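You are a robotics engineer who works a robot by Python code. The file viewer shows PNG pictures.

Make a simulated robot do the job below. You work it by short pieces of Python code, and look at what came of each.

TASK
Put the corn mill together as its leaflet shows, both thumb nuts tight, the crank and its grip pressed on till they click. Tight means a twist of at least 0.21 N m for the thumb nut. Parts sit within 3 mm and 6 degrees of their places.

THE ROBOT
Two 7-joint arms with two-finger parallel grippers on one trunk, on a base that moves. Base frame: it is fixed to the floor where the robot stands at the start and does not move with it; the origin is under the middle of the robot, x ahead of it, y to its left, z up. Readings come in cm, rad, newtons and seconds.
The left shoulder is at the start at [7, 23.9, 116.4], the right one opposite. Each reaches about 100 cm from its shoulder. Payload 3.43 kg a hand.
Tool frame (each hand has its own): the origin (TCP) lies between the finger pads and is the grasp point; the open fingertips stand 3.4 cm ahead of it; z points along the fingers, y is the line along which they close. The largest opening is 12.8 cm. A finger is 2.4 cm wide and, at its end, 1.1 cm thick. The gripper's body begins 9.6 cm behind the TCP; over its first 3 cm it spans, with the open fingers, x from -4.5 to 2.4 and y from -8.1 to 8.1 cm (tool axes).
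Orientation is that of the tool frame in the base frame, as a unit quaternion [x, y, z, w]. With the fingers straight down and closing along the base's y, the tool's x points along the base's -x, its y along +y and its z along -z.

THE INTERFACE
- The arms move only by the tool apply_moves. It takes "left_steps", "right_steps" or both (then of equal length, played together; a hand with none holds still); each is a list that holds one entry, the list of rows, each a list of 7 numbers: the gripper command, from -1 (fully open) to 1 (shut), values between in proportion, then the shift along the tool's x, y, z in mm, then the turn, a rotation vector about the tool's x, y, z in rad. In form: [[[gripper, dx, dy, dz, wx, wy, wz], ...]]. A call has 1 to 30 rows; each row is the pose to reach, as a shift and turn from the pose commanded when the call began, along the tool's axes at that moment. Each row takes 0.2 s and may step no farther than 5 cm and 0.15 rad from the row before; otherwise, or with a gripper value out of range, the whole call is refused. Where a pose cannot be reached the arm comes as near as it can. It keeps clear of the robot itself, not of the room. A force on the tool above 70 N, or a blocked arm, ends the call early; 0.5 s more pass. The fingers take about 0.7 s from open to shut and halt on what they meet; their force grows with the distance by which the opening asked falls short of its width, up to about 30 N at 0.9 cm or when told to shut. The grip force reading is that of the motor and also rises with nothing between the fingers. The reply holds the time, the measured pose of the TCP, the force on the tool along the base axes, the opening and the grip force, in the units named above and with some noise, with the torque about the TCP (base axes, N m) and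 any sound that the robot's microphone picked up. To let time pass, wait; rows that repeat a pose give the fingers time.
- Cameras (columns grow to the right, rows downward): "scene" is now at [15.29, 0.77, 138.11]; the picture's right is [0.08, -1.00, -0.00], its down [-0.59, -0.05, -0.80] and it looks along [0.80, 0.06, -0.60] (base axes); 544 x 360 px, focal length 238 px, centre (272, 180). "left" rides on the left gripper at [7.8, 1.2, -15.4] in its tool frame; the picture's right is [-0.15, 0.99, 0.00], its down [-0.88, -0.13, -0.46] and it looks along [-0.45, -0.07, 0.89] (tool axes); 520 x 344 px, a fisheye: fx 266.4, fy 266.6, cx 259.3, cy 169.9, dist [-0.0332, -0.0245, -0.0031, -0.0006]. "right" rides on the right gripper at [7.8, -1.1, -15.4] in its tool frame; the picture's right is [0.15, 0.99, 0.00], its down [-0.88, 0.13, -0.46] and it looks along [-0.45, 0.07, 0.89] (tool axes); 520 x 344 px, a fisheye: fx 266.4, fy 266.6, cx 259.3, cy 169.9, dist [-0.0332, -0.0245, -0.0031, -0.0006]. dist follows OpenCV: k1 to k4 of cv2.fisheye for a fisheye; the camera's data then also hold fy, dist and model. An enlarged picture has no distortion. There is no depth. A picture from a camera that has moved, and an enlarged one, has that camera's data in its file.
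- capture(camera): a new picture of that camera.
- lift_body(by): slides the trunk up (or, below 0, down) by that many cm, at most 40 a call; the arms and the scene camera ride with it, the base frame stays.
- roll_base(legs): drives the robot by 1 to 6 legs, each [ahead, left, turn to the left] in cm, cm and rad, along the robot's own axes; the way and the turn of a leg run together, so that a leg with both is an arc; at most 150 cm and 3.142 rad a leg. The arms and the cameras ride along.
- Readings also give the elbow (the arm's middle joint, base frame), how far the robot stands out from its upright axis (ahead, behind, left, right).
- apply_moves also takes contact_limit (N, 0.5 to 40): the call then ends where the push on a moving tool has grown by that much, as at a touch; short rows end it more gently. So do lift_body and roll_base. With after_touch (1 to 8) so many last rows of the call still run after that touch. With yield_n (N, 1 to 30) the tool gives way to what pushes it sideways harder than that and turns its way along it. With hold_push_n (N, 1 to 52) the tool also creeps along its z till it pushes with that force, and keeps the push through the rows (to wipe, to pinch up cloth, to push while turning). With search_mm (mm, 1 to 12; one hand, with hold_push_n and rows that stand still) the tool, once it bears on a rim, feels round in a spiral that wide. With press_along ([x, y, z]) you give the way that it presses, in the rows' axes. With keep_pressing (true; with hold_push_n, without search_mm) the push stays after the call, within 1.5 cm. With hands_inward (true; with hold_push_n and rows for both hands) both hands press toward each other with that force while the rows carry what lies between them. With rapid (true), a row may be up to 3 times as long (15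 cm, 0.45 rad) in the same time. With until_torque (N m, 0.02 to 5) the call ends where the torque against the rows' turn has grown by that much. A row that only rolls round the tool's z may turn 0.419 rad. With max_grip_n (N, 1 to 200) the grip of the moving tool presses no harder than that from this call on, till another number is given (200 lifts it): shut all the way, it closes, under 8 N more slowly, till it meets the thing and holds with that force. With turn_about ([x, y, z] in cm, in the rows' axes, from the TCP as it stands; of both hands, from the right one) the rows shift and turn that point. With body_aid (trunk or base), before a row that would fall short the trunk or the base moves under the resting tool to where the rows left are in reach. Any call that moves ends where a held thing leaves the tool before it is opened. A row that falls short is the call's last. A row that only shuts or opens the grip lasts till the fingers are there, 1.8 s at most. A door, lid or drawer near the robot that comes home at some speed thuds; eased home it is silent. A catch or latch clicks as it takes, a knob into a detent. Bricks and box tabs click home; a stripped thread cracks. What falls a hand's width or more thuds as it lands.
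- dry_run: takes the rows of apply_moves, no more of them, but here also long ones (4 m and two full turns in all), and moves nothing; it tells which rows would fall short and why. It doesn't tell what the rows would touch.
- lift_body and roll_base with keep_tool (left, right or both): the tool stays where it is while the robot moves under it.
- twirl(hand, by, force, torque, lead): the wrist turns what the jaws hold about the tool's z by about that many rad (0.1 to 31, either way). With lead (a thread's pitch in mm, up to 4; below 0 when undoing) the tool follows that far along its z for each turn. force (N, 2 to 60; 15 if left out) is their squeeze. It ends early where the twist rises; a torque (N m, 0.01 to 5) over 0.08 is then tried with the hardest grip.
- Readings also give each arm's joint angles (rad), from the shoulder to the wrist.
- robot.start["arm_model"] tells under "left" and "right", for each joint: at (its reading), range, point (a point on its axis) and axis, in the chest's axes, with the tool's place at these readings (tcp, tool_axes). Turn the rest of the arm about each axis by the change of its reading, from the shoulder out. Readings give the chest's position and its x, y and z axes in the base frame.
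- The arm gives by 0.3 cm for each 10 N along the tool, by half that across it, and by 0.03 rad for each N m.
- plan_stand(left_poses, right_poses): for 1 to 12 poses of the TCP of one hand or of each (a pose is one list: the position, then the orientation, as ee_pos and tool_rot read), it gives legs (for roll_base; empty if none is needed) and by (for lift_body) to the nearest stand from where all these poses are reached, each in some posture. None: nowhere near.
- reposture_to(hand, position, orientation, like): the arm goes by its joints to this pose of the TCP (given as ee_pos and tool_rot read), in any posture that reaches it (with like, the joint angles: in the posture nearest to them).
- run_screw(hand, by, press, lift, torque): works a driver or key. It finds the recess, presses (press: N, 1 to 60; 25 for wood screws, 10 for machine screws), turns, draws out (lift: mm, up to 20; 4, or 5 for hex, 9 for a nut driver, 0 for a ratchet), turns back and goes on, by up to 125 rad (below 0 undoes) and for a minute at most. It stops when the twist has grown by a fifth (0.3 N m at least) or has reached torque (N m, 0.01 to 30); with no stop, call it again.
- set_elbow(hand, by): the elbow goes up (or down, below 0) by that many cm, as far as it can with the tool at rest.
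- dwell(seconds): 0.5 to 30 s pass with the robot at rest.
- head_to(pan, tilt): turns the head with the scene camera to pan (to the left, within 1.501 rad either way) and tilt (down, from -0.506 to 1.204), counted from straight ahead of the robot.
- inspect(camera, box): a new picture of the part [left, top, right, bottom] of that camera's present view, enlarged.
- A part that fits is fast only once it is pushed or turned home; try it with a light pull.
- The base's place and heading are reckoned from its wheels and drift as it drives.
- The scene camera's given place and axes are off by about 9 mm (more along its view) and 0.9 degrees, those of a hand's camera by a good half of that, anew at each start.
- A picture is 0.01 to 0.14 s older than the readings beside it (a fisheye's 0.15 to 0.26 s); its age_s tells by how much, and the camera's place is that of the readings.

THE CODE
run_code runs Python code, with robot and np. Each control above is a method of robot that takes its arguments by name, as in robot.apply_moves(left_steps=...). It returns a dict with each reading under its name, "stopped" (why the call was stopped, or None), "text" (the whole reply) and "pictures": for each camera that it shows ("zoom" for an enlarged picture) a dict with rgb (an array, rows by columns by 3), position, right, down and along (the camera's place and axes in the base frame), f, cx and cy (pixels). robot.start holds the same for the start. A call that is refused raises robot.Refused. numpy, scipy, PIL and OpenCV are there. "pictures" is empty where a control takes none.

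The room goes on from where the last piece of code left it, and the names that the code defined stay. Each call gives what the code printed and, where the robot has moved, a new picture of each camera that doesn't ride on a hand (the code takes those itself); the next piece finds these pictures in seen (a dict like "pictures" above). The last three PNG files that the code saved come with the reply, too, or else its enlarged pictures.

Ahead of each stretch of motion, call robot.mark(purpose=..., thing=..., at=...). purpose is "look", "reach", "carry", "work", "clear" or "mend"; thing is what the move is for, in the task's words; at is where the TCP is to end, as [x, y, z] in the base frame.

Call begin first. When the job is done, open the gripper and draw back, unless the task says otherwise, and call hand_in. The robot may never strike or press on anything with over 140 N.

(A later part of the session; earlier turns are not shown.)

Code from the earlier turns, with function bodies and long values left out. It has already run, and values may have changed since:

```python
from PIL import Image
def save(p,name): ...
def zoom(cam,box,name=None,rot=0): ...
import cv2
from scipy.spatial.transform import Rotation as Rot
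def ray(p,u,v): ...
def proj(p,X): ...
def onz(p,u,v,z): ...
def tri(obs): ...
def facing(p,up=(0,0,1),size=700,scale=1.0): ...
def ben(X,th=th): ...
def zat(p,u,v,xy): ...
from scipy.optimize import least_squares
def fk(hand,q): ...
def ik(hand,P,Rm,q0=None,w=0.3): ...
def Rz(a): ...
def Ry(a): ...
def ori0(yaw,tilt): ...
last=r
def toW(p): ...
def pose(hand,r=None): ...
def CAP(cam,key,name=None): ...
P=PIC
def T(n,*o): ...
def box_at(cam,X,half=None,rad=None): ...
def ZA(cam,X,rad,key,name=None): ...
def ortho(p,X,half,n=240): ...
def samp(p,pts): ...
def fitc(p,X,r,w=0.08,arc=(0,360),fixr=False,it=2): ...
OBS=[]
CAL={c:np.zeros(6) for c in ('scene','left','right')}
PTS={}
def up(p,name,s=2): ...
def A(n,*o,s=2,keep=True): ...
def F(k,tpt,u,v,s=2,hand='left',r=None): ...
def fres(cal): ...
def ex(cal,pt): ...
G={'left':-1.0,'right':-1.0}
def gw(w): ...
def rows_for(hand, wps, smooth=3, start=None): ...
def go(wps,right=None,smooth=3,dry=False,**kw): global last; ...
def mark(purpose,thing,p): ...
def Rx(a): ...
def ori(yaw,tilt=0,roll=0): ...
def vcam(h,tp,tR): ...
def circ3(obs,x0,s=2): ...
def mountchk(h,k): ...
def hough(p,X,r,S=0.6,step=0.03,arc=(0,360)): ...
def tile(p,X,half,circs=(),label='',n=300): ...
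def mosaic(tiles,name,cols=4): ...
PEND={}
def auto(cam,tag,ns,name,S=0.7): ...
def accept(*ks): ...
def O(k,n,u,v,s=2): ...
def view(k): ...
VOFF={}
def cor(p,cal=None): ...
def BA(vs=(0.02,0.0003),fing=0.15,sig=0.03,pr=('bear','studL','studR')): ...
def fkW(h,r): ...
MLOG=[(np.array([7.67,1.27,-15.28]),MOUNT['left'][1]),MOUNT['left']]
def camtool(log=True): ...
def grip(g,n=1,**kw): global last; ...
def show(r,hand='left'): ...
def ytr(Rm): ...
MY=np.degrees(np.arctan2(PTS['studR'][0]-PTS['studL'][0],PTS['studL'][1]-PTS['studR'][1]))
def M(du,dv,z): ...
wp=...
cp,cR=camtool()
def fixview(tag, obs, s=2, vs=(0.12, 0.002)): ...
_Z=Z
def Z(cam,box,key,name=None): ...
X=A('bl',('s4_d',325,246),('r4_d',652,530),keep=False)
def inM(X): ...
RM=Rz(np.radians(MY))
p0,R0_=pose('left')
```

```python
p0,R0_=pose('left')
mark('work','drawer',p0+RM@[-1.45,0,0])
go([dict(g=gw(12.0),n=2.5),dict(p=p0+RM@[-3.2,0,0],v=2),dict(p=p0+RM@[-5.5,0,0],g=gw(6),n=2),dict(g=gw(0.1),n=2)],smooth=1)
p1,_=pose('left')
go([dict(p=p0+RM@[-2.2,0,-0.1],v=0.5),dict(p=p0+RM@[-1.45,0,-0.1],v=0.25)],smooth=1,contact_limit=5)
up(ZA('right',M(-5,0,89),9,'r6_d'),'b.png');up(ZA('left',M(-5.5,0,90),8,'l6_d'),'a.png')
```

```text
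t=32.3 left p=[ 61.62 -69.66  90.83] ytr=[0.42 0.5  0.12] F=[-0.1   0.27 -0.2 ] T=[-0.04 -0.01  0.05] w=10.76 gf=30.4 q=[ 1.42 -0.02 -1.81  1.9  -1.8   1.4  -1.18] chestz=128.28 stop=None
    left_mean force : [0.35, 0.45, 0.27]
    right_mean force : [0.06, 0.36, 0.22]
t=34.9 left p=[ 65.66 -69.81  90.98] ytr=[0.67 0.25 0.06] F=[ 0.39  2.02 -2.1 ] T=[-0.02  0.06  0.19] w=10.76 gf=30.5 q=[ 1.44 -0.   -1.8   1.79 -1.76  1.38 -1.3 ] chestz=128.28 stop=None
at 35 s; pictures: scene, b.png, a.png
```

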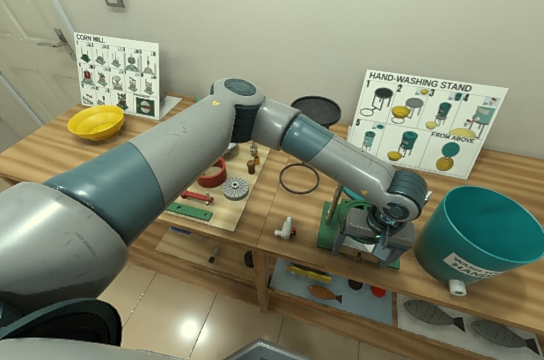

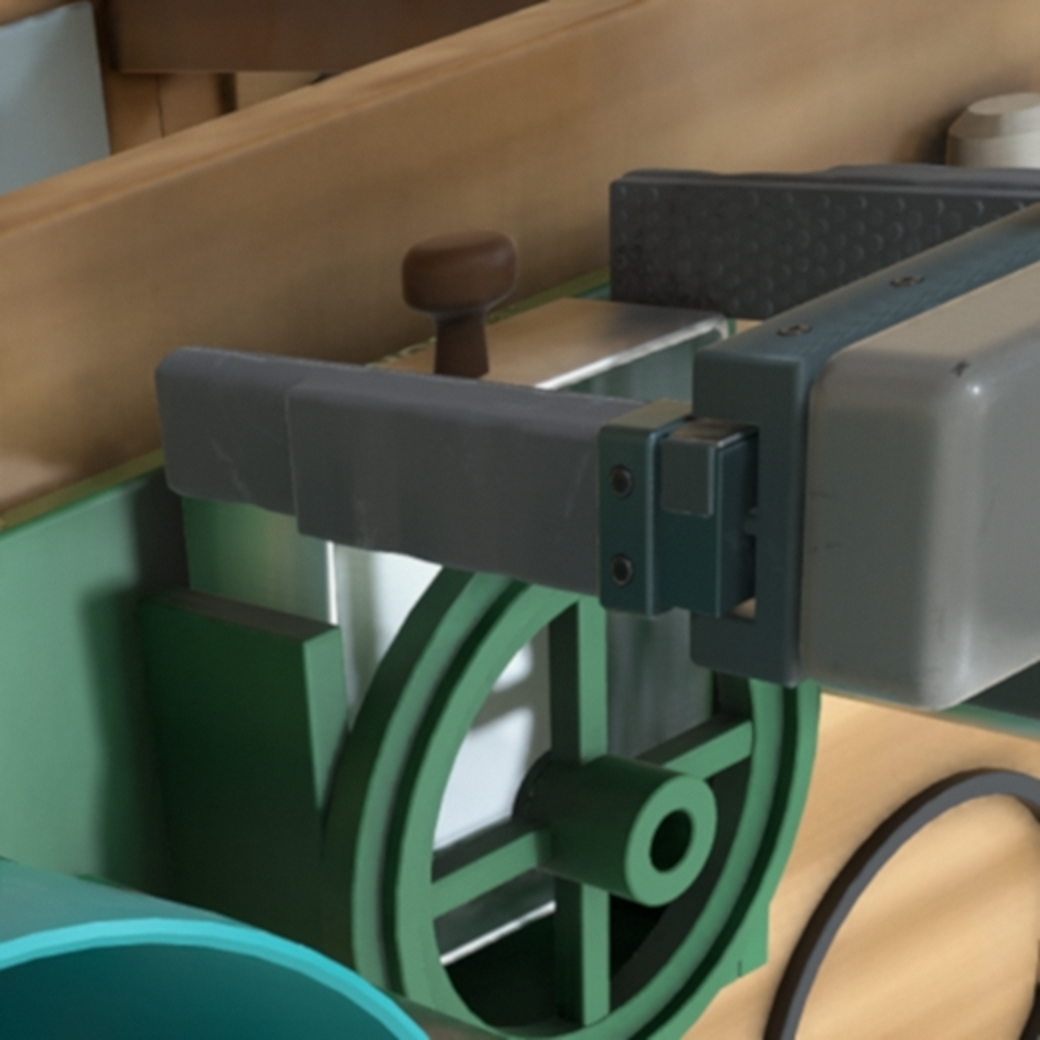

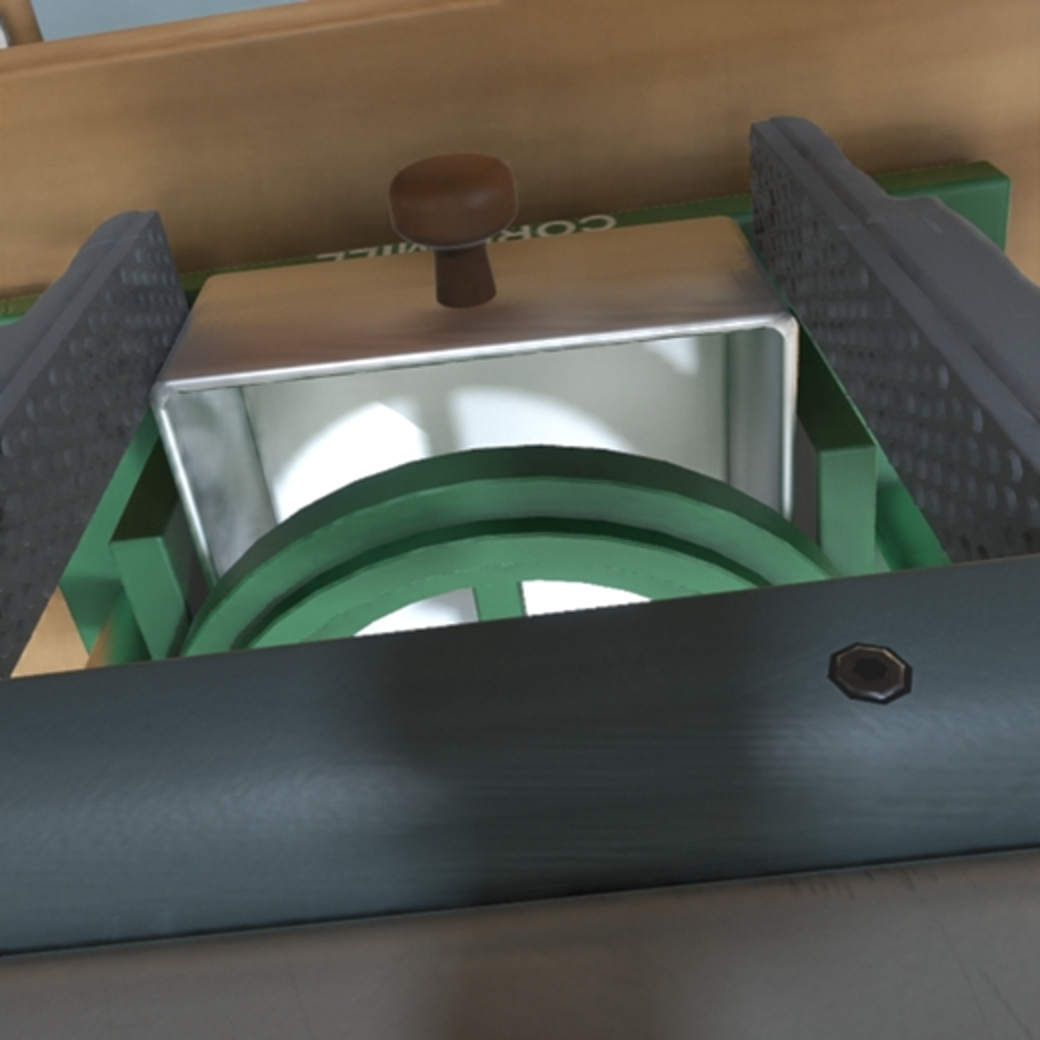

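```python
q=cor(P['l6_d']);fr=(inM(onz(q,148/2,384/2,90.6))+inM(onz(q,800/2,309/2,90.6)))/2;print('front',fr,inM(onz(q,110/2,542/2,91.53)),inM(onz(q,876/2,445/2,91.53)))
p0,R0_=pose('left');m0=inM(p0);print(m0)
back=fr[0]-2.45-1.2-0.6-m0[0]
mark('mend','drawer',p0+RM@[back,0,0])
go([dict(g=gw(12.0),n=0.3),dict(n=1.7),dict(p=p0+RM@[back,0,0],v=2),dict(n=1),dict(g=gw(0.1),n=0.3),dict(n=1)],smooth=1)
if last['left_gripper_width']<1:
    p1,_=pose('left');tg=p1+RM@[-5.4-2.45-1.2-inM(p1)[0],0,0]
    mark('work','drawer',tg)
    go([dict(p=tg-RM@[0.7,0,0],v=0.5),dict(p=tg,v=0.25)],smooth=1,contact_limit=5)
up(ZA('right',M(-5,0,89),9,'r7_d'),'b.png');up(ZA('left',M(-5.5,0,90),8,'l7_d'),'a.png')
```

```text
front [-8.15  0.03 90.6 ] [-5.83 -6.58 91.53] [-5.81  6.45 91.53]
[-9.02  0.01 90.98]
t=37.4 left p=[ 62.35 -69.97  91.18] ytr=[ 0.56  0.31 -0.19] F=[ 0.18 -0.08  0.1 ] T=[-0.01  0.   -0.01] w=0.0 gf=23.4 q=[ 1.43 -0.02 -1.81  1.88 -1.79  1.4  -1.2 ] chestz=128.28 stop=None
    left_mean force : [-0.24, 0.41, -0.11]
    right_mean force : [-0.16, 0.2, 0.05]
t=39.7 left p=[ 65.62 -69.91  91.06] ytr=[ 0.56  0.31 -0.19] F=[-0.75 -0.42 -0.5 ] T=[-0.    0.01 -0.01] w=0.0 gf=23.6 q=[ 1.44  0.   -1.8   1.8  -1.77  1.38 -1.3 ] chestz=128.28 stop=None
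at 40 s; pictures: scene, b.png, a.png
```

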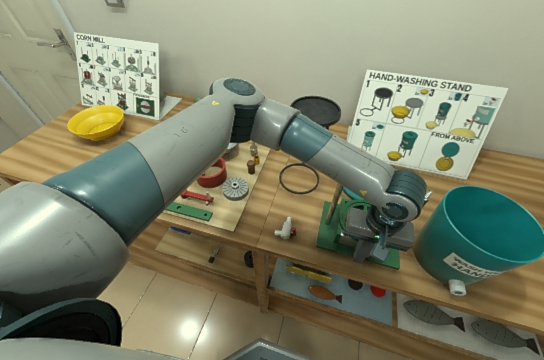

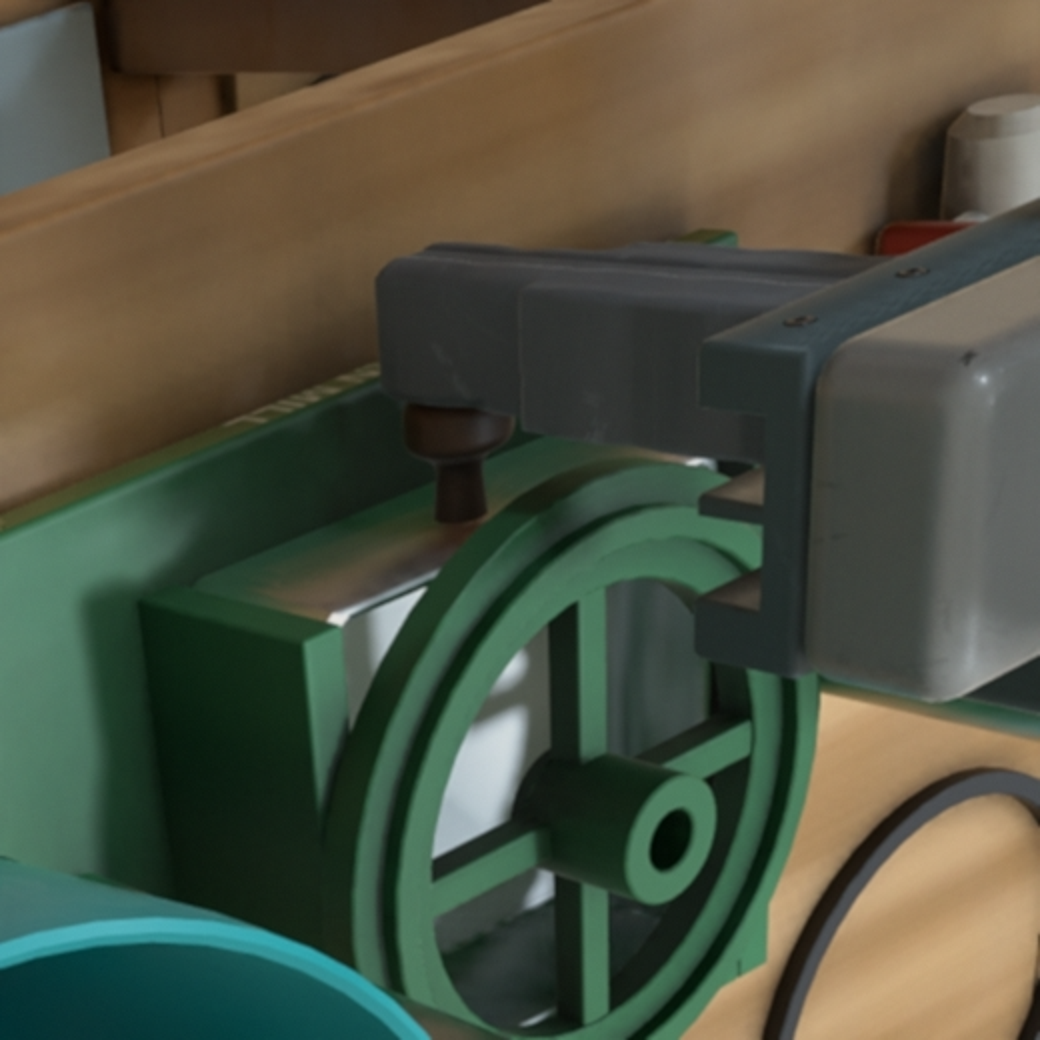

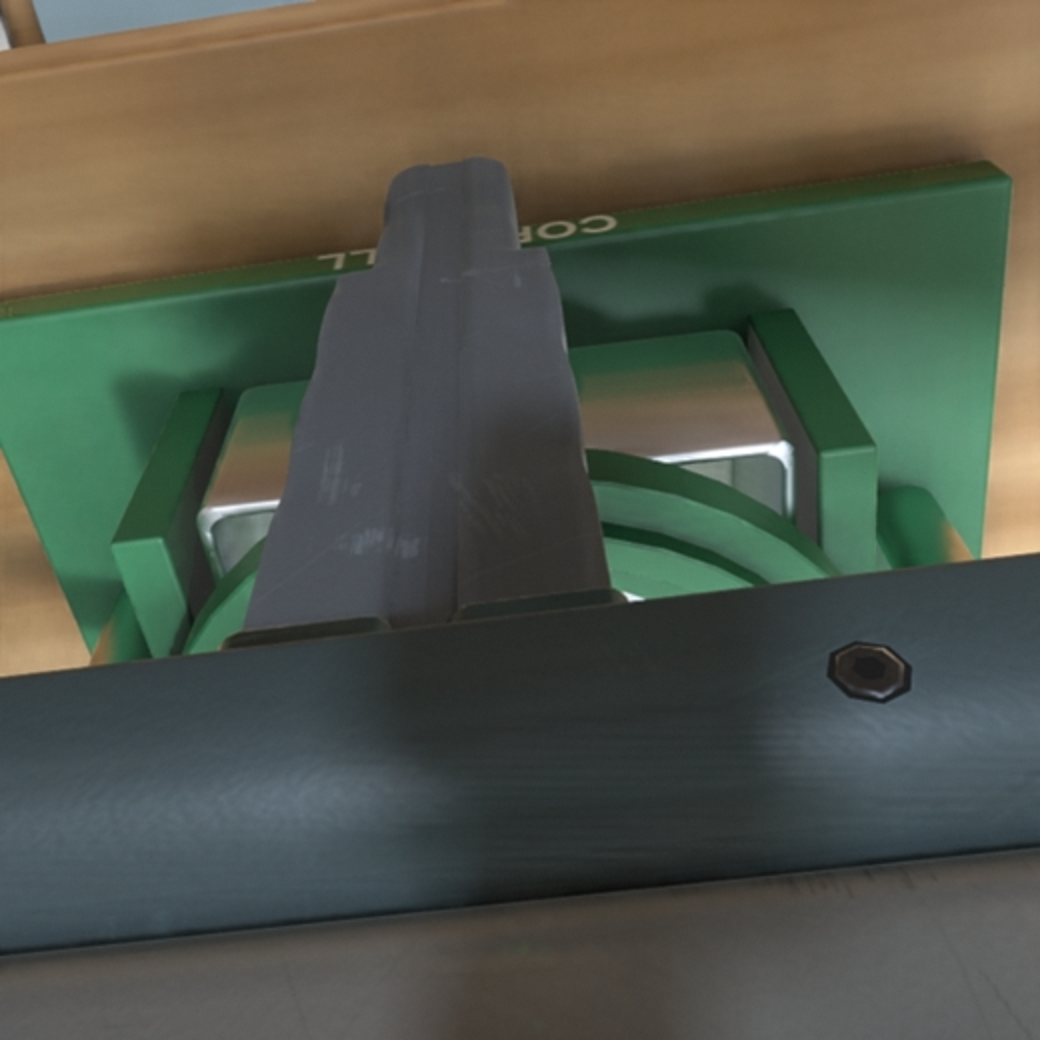

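```python
fixview('l7',[('l7_d','wLo',876,445),('l7_d','wLi',821,451),('l7_d','wRi',162,538),('l7_d','wRo',110,543)])
fixview('r7',[('r7_d','wRi',341,627),('r7_d','wRo',304,643),('r7_d','bear',671.5,841)])
q=cor(P['l7_d'])
print('wall foot',inM(A('wRob',('l7_d',182,392),('r7_d',139,600),keep=False)))
X=inM(A('dr',('l7_d',194,509),('r7_d',326,617),keep=False));print(X)
print(inM(onz(q,796/2,440/2,X[2])))
for u,v in [(182,392),(223,388),(240,388),(740,329),(749,315),(794,308)]: print(inM(onz(q,u/2,v/2,86.5)))
print(inM(PTS['bwL']),inM(PTS['bwR']))
print('len',np.linalg.norm((PTS['drBN']-PTS['drFN'])[:2]),np.linalg.norm((PTS['drBF']-PTS['drFF'])[:2]))
c=(PTS['drBN']+PTS['drFF'])/2
Image.fromarray(ortho(cor(P['l1_dr']),c,6.5,1040)).save('a.png');print(c)
```

```text
l7 before [0.07 0.1  0.08 0.09] after [0.01 0.02 0.01 0.  ] off [0.06 0.05 0.02] [-0.01  0.03  0.05]
r7 before [0.04 0.02 0.06] after [0.01 0.02 0.01] off [ 0.   -0.02  0.01] [ 0.02  0.02 -0.04]
wRob [ 69.02 -76.29  86.45] [0.02, 0.02]
wall foot [-5.74 -6.51 86.45]
dr [ 69.08 -75.05  90.7 ] [0.01, 0.01]
[-5.66 -5.27 90.7 ]
[-5.42  5.43 90.7 ]
[-5.73 -6.48 86.5 ]
[-5.69 -5.59 86.5 ]
[-5.63 -5.23 86.5 ]
[-5.39  5.41 86.5 ]
[-5.69  5.61 86.5 ]
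[-5.71  6.54 86.5 ]
[ 5.61  5.55 91.48] [ 5.56 -5.57 91.61]
len 10.820984982555391 10.93188510080354
[95.12  3.64 90.15]
at 40 s; pictures: a.png
```

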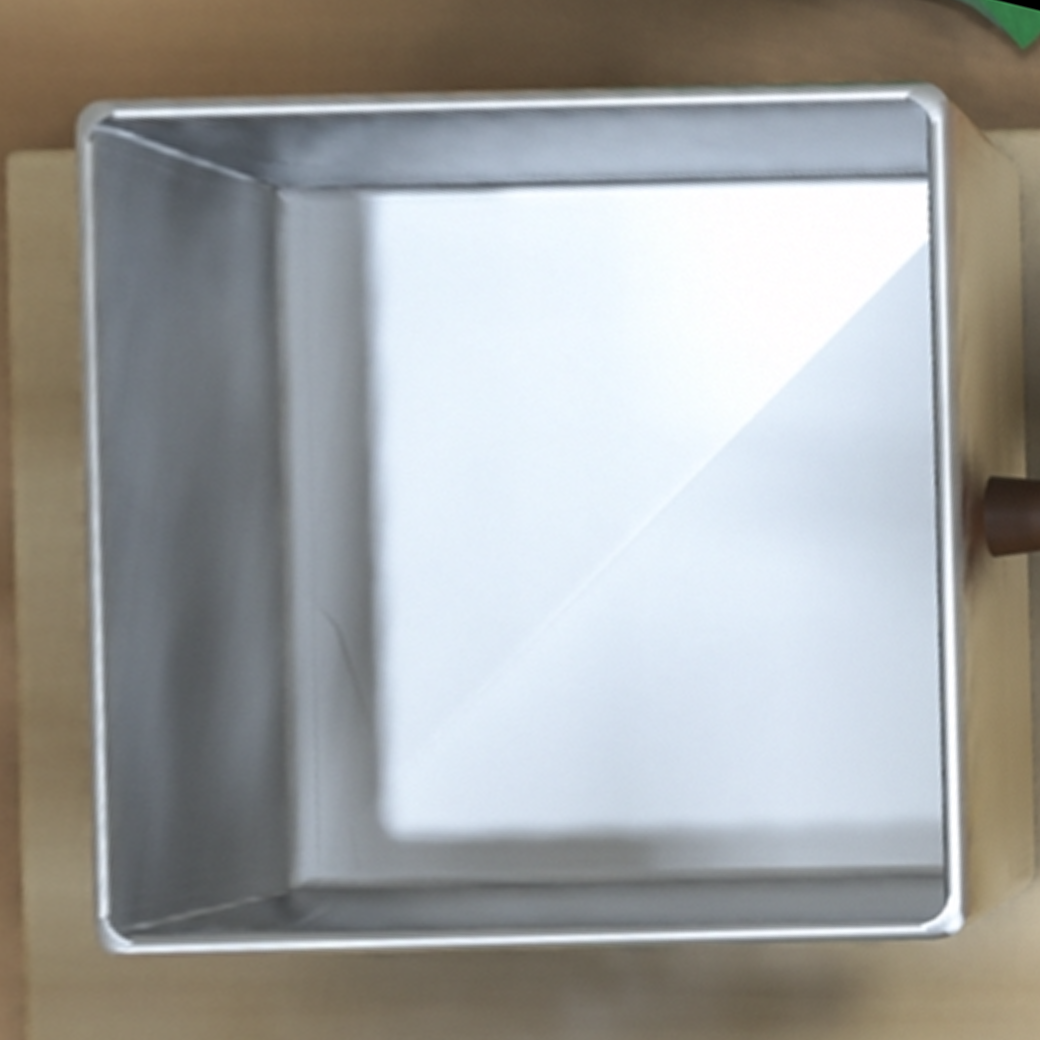

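```python
def boxpts(x,y,z,st=1.0):
    g=[np.linspace(a,b,max(2,int((b-a)/st)+1)) for a,b in (x,y,z)];return np.stack(np.meshgrid(*g),-1).reshape(-1,3)
def gmodel(w):
    f=[boxpts((-1.2,1.2),(w/2,w/2+1.15),(0,3.4),.5),boxpts((-1.3,1.3),(w/2,w/2+1.9),(-9.6,0),.7)]
    f+=[a*[1,-1,1] for a in f]
    return np.vstack(f+[boxpts((-2.5,2.5),(-8.2,8.2),(-16,-9.6),.7),boxpts((-4.6,0),(-4,4),(-17,-10),.7),boxpts((-4.2,4.2),(-4.2,4.2),(-28,-15),1.5),boxpts((5.5,11),(-1.5,4),(-20,-14))])
def cyl(n,r,top=None): return (PTS[n][0],PTS[n][1],r,PTS[n][2] if top is None else top)
OBST=dict(postL=cyl('studL',.9),postR=cyl('studR',.9),mill=cyl('bear',6.4,93.5),bucket=(74.9,-92.4,9.5,104.1),shaft=cyl('shaft',.7),hopper=(94.1,-18.4,6,91.8),ring=cyl('ring',5.5),burr=cyl('burr',4.3),grip=(87.2,-32.2,1.5,92),screw=cyl('screw',1.1),pin=cyl('pin',.5),hub=cyl('hub',1.3),ub=cyl('ub',5.5),tap=(69,-48.5,4.5,91.5),stand=(110,-48,11,105))
def clear(wps,smooth=3,skip=(),start=None):
    rows,_=rows_for('left',wps,smooth,start);p0,R0_=start or pose('left');out={}
    rows=np.array([[G['left'],0,0,0,0,0,0]]+rows);rows=np.vstack([rows,(rows[1:]+rows[:-1])/2])
    for r in rows:
        X=p0+R0_@r[1:4]/10+gmodel((1-r[0])*6.4)@(R0_@Rot.from_rotvec(r[4:]).as_matrix()).T
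        for n,(x,y,rr,t) in OBST.items():
            if n in skip: continue
            a=np.hypot(X[:,0]-x,X[:,1]-y)-rr;b=X[:,2]-t
            d=np.where((a>0)&(b>0),np.hypot(a,b),np.maximum(a,b)).min();out[n]=min(out.get(n,99),d)
    print('clearance',{n:round(float(d),1) for n,d in out.items() if d<5});return min(out.values())
p0,R0_=pose('left')
go([dict(p=p0+RM@[0.22,0,0],v=0.2)],smooth=1,contact_limit=4)
sh=PTS['shaft'];print(sh)
p0,R0_=pose('left')
wp=[dict(p=p0+[-2.5,0.5,3],v=3),dict(p=[64,-54,108],g=gw(3)),dict(p=[88,-33,114],g=gw(5),R=ori(10)),dict(p=[sh[0],sh[1],112],v=3.5)]
if clear(wp)>1:
    mark('reach','shaft',sh-[0,0,1.5]);go(wp)
    auto('left','l8',['shaft','screw','burr','ring'],'a.png',S=0.4);CAP('left','l8','b.png')
    up(ZA('scene',M(-3,0,90),9,'s8_d'),'c.png');print(camtool()[0])
```

```text
t=40.5 left p=[ 65.66 -69.84  91.19] ytr=[ 0.45  0.22 -0.05] F=[-2.88  0.46 -0.3 ] T=[-0.04  0.03 -0.04] w=0.0 gf=23.5 q=[ 1.44  0.   -1.8   1.8  -1.76  1.38 -1.3 ] chestz=128.28 stop=None
[ 96.15 -29.83 105.24]
clearance {'mill': 1.3, 'shaft': 3.8}
t=44.8 left p=[ 96.13 -29.95 111.97] ytr=[10.04 -0.07  0.14] F=[ 0.63 -0.3  -0.5 ] T=[ 0.   -0.02 -0.02] w=4.93 gf=0.1 q=[ 1.7   0.56 -1.62  1.15 -1.48  1.64 -2.38] chestz=128.21 stop=None
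l8_shaft [0.31 0.03] 0.401 0.0
l8_screw [ 0.35 -0.02] 0.703 0.0
l8_ring [ 0.2  -0.03] 5.416 0.029
[ 96.07 -30.04 112.  ]
at 45 s; pictures: scene, a.png, b.png, c.png
```

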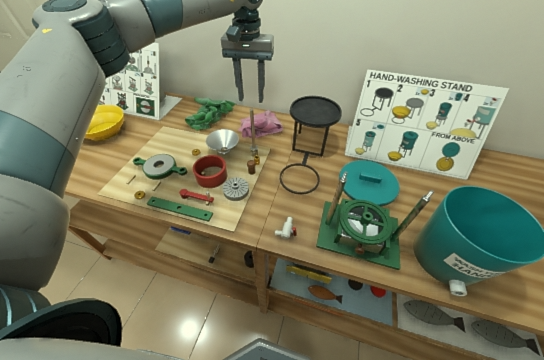

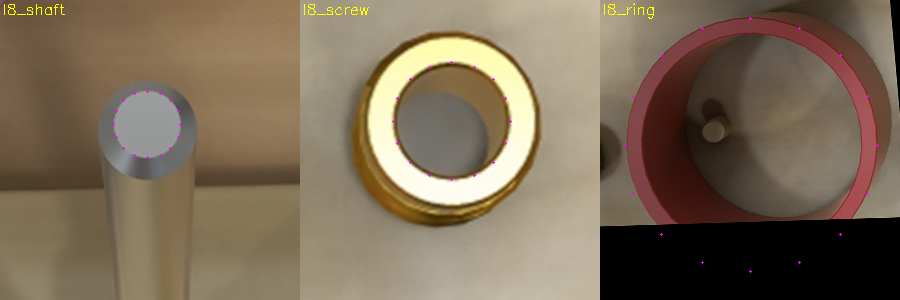

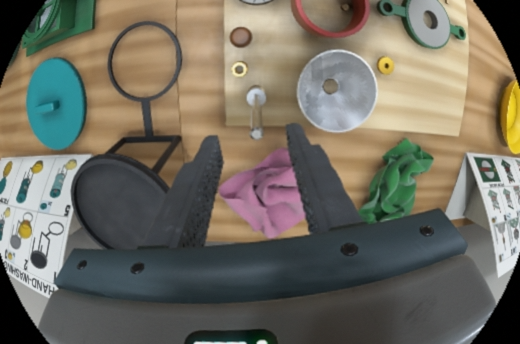

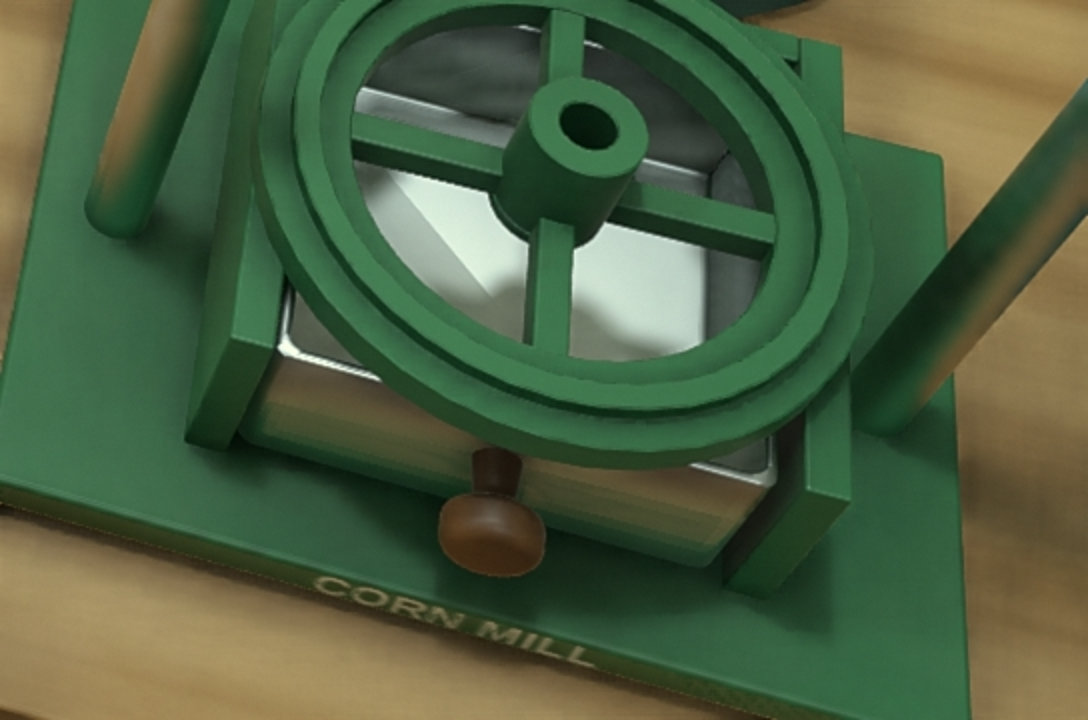

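```python
accept('l8_shaft','l8_screw')
auto('left','l8',['nut2','ub','earR','earL'],'a.png',S=0.4)
MP=np.mean([m[0] for m in MLOG],0);MR=Rot.from_matrix([m[1] for m in MLOG]).mean().as_matrix();print(np.array([m[0] for m in MLOG]))
TOBS=[('l0_fp',[1.2,6.4,3.4],410,207),('l0_fp',[-1.2,6.4,3.4],412,620),('l0_fm',[1.2,-6.4,3.4],384,205),('l0_fm',[-1.2,-6.4,3.4],518,610),('l6_d',[1.2,5.38,3.4],751,124),('l6_d',[1.2,-5.38,3.4],157,210)]
def fitTC():
    global TCP_,TCR
    TCR=MR@Rot.from_rotvec(CAL['left'][3:]).as_matrix();pr=MP+MR@CAL['left'][:3]
    def f(x):
        res=[]
        for k,X,u,v in TOBS:
            p=P[k];d=TCR@np.array([((u+.5)/2-.5-p['cx'])/p['f'],((v+.5)/2-.5-p['cy'])/p['f'],1]);d/=np.linalg.norm(d);w=np.array(X)-x;res+=list((w-d*(w@d))/.03)
        return np.r_[res,(x-pr)/0.1]
    r=least_squares(f,pr);TCP_=r.x;print('cam in tool',r.x,'prior',pr,'res',np.linalg.norm(r.fun[:-3].reshape(-1,3),axis=1)*.03)
fitTC()
def tcam(p,r=None):
    tp,tR=pose('left',r);q=dict(p);q['position']=tp+tR@TCP_;q['right'],q['down'],q['along']=(tR@TCR).T;return q
for k,n,u,v in OBS[-2:]: print(n,onz(tcam(P[k]),u,v,PTS[n][2]),PTS[n])
p=Z('left',[185,75,315,165],'l8_f');q=tcam(p);tp,tR=pose('left');w=last['left_gripper_width']/2
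def overlay(p,q,pts,name,s=2,col=(255,0,255)):
    im=np.ascontiguousarray(np.array(Image.fromarray(np.asarray(p['rgb']).astype(np.uint8)).resize((p['rgb'].shape[1]*s,p['rgb'].shape[0]*s),Image.BICUBIC)))
    if len(pts):
        for u,v in proj(q,pts): cv2.circle(im,(int(round((u+.5)*s-.5)),int(round((v+.5)*s-.5))),2,col,-1)
    Image.fromarray(im).save(name)
overlay(p,q,[tp+tR@np.array([a,b,3.4]) for a in (1.2,-1.2) for b in (w,-w)],'b.png')
p=ZA('scene',tp-[0,0,4],5,'s8_f');overlay(p,cor(p),[tp+tR@np.array([a,b,3.4]) for a in (1.2,-1.2) for b in (w,-w)]+[PTS['shaft']],'c.png')
```

```text
l8_nut2 [ 0.33 -0.03] 0.485 0.0
l8_ub [ 0.34 -0.17] 5.046 0.007
l8_earR [ 0.33 -0.07] 0.938 0.002
l8_earL [ 0.33 -0.16] 0.887 0.004
[[  7.67   1.27 -15.28]
 [  7.76   1.1  -15.19]
 [  7.6    1.18 -15.24]
 [  7.83   1.16 -15.33]
 [  7.9    1.14 -15.34]
 [  7.87   1.37 -15.26]
 [  7.75   1.13 -15.26]]
cam in tool [  7.26   1.31 -14.89] prior [  7.42   1.35 -15.03] res [0.02 0.06 0.02 0.06 0.04 0.04]
shaft [ 96.54 -29.72 105.24] [ 96.15 -29.83 105.24]
screw [ 92.6  -32.23  88.71] [ 92.14 -32.32  88.71]
at 45 s; pictures: a.png, b.png, c.png
```

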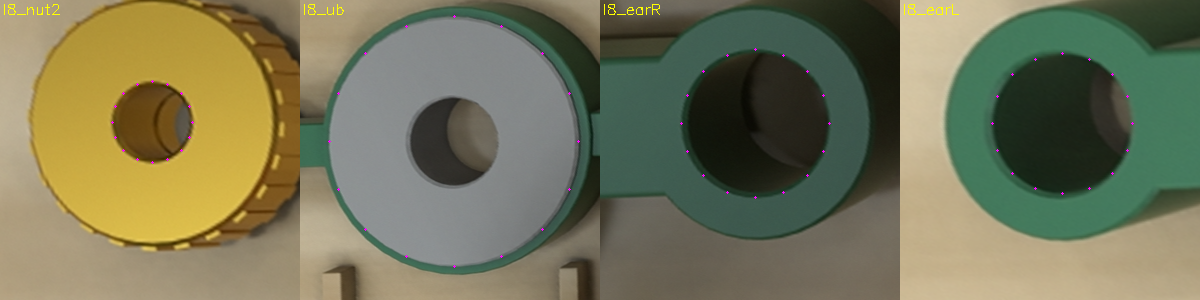

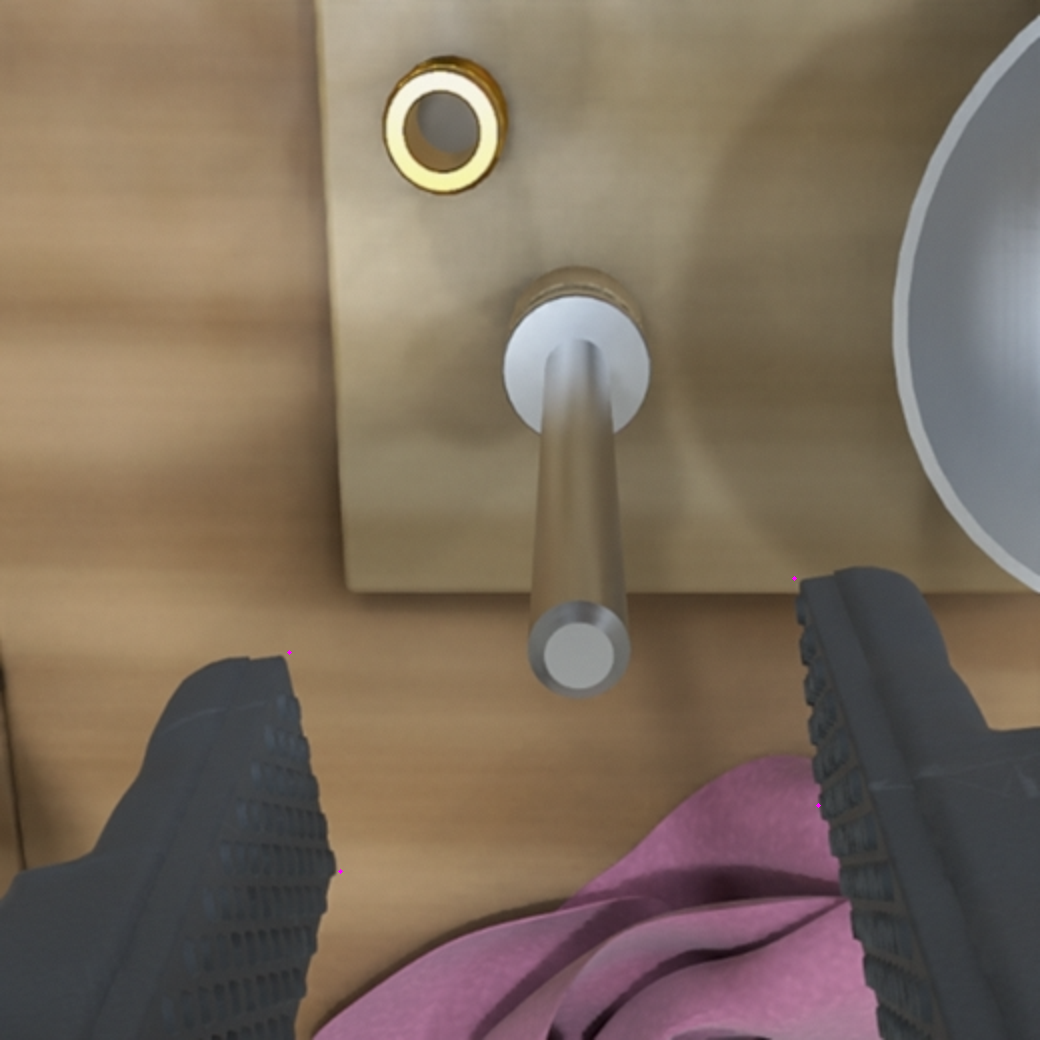

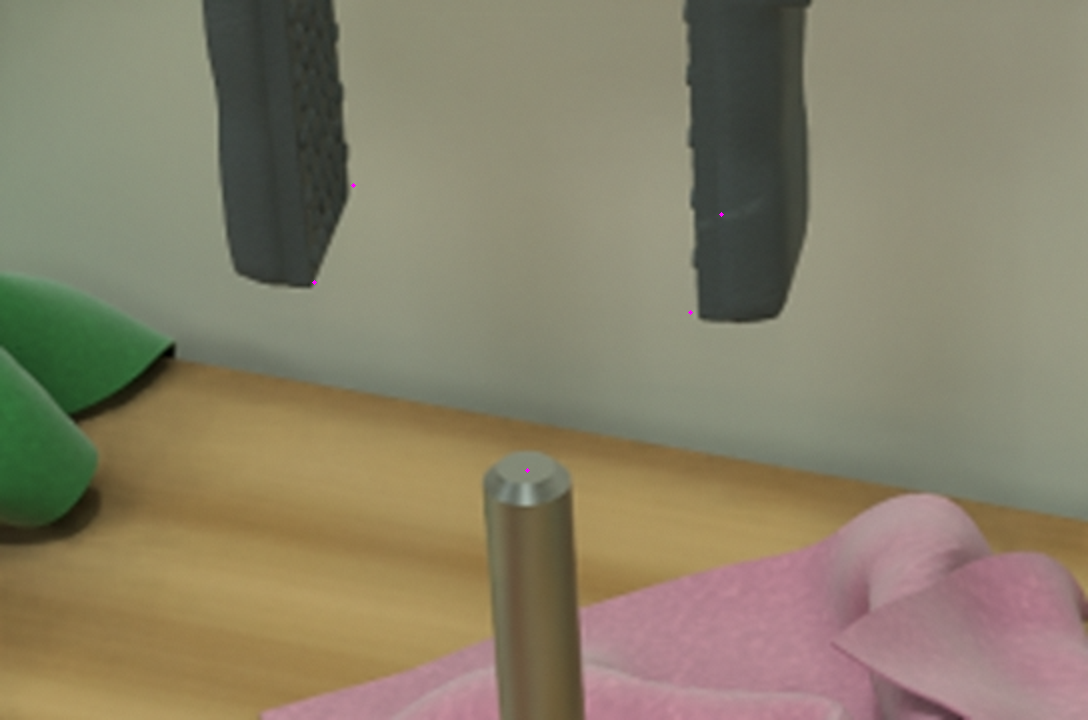

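```python
accept('l8_nut2','l8_ub','l8_earR','l8_earL')
tg=np.array([96.5,-29.73,103.5])
go([dict(p=tg,R=ori(10),v=2.5,g=gw(3.5))],smooth=2)
grip(1)
p=Z('left',[200,70,330,230],'l9_f');q=tcam(p);tp,tR=pose('left');overlay(p,q,[tp+tR@np.array([0,0,z]) for z in (3.4,14.2)],'a.png')
p=ZA('scene',[96.2,-29.8,94],10,'s9_f');overlay(p,cor(p),[PTS['collar']],'b.png')
```

```text
t=46.4 left p=[ 96.72 -29.67 103.39] ytr=[10.04  0.11 -0.03] F=[0.36 0.05 0.5 ] T=[-0.02  0.01 -0.01] w=3.61 gf=0.1 q=[ 1.59  0.56 -1.64  1.15 -1.54  1.52 -2.38] chestz=128.21 stop=None
t=46.9 left p=[ 96.73 -29.7  103.35] ytr=[10.04  0.14  0.07] F=[0.22 0.23 1.4 ] T=[ 0.01 -0.03  0.01] w=1.15 gf=30.3 q=[ 1.59  0.56 -1.64  1.15 -1.54  1.52 -2.38] chestz=128.21 stop=None
    left_mean force : [-0.16, 0.1, 0.66]
    right_mean force : [-0.19, -0.16, 0.25]
at 47 s; pictures: scene, a.png, b.png
```

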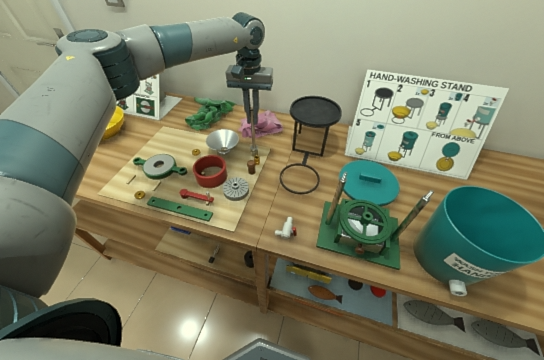

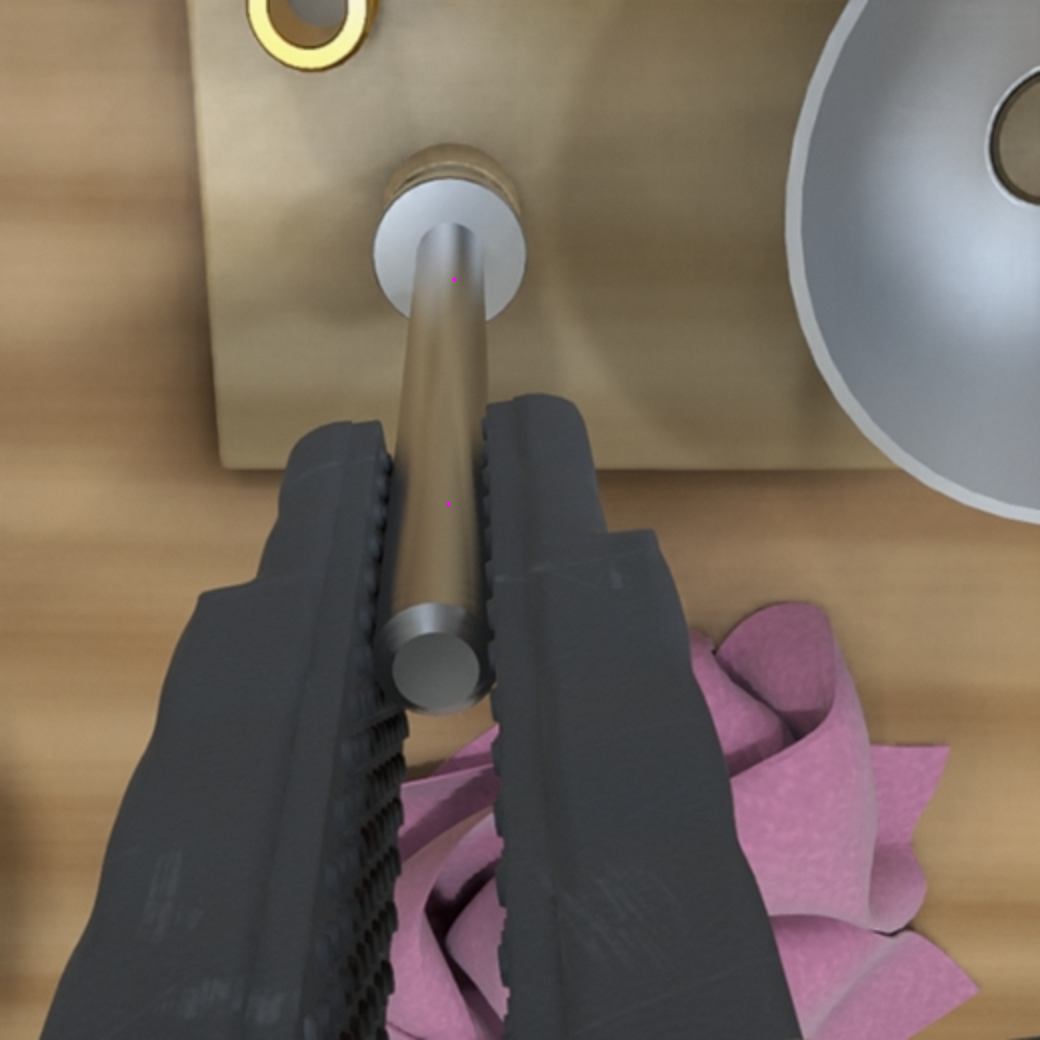

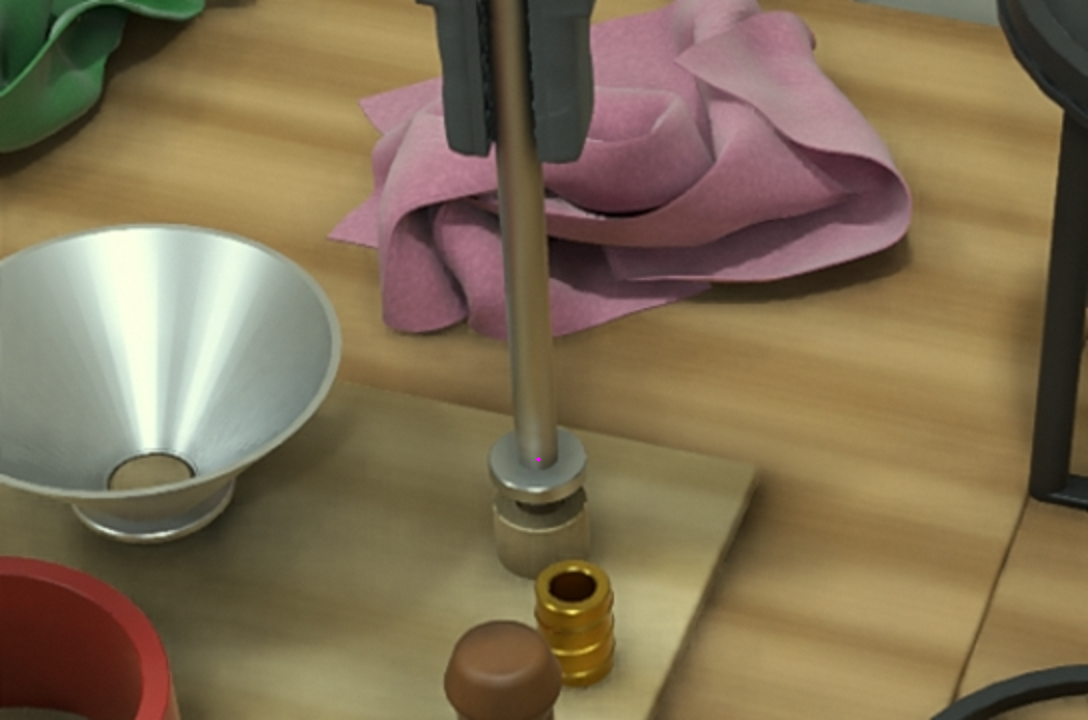

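```python
del OBST['shaft']
q=tcam(P['l9_f']);tp,tR=pose('left');Xc=onz(q,449.5/2,254/2,PTS['collar'][2]);Xc,r_,e=fitc(q,Xc,1.3,arc=(40,320));print(Xc,r_,e)
Xt=onz(q,435.5/2,669/2,PTS['shaft'][2]);print(Xt);off=Xc-tp;off[2]=0
p0,R0_=pose('left');end=M(0,0,112.9)-off
wp=[dict(p=p0+[0,0,5],v=2),dict(p=p0+[-2,-4,11],v=3.5),dict(p=[85,-60,116]),dict(p=end+[3,1,2.5],v=3.5),dict(p=end,v=2)]
clear(wp);mark('carry','shaft',M(0,0,109.1));go(wp)
auto('scene','s10',['studL','studR','bear'],'x.png',S=0.3);auto('right','r10',['studL','studR','bear'],'x.png',S=0.3)
up(ZA('scene',M(0,0,96.5),4,'s10_d'),'a.png');up(ZA('right',M(0,0,96.5),4,'r10_d'),'b.png');up(ZA('left',M(0,0,96.5),4,'l10_d'),'c.png')
```

```text
[ 96.31 -29.76  89.32] 1.3480009258924184 0.003752151356244404
[ 96.21 -29.78 105.24]
clearance {}
t=51.3 left p=[ 74.83 -69.58 113.15] ytr=[10.04  0.11 -0.03] F=[ 0.11 -0.71 -1.5 ] T=[ 0.02 -0.02  0.02] w=1.16 gf=29.6 q=[ 1.76  0.03 -1.57  1.58 -1.39  1.57 -1.42] chestz=128.24 stop=None
s10_studL [ 0.05 -0.  ] 0.3 0.003
s10_studR [-0.34  0.33] 0.283 0.022
s10_bear [0.01 0.  ] 0.628 0.009
r10_studL [0.08 0.05] 0.305 0.012
r10_studR [ 0.07 -0.02] 0.299 0.004
r10_bear [ 0.03 -0.04] 0.614 0.006
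at 51 s; pictures: scene, a.png, b.png, c.png
```

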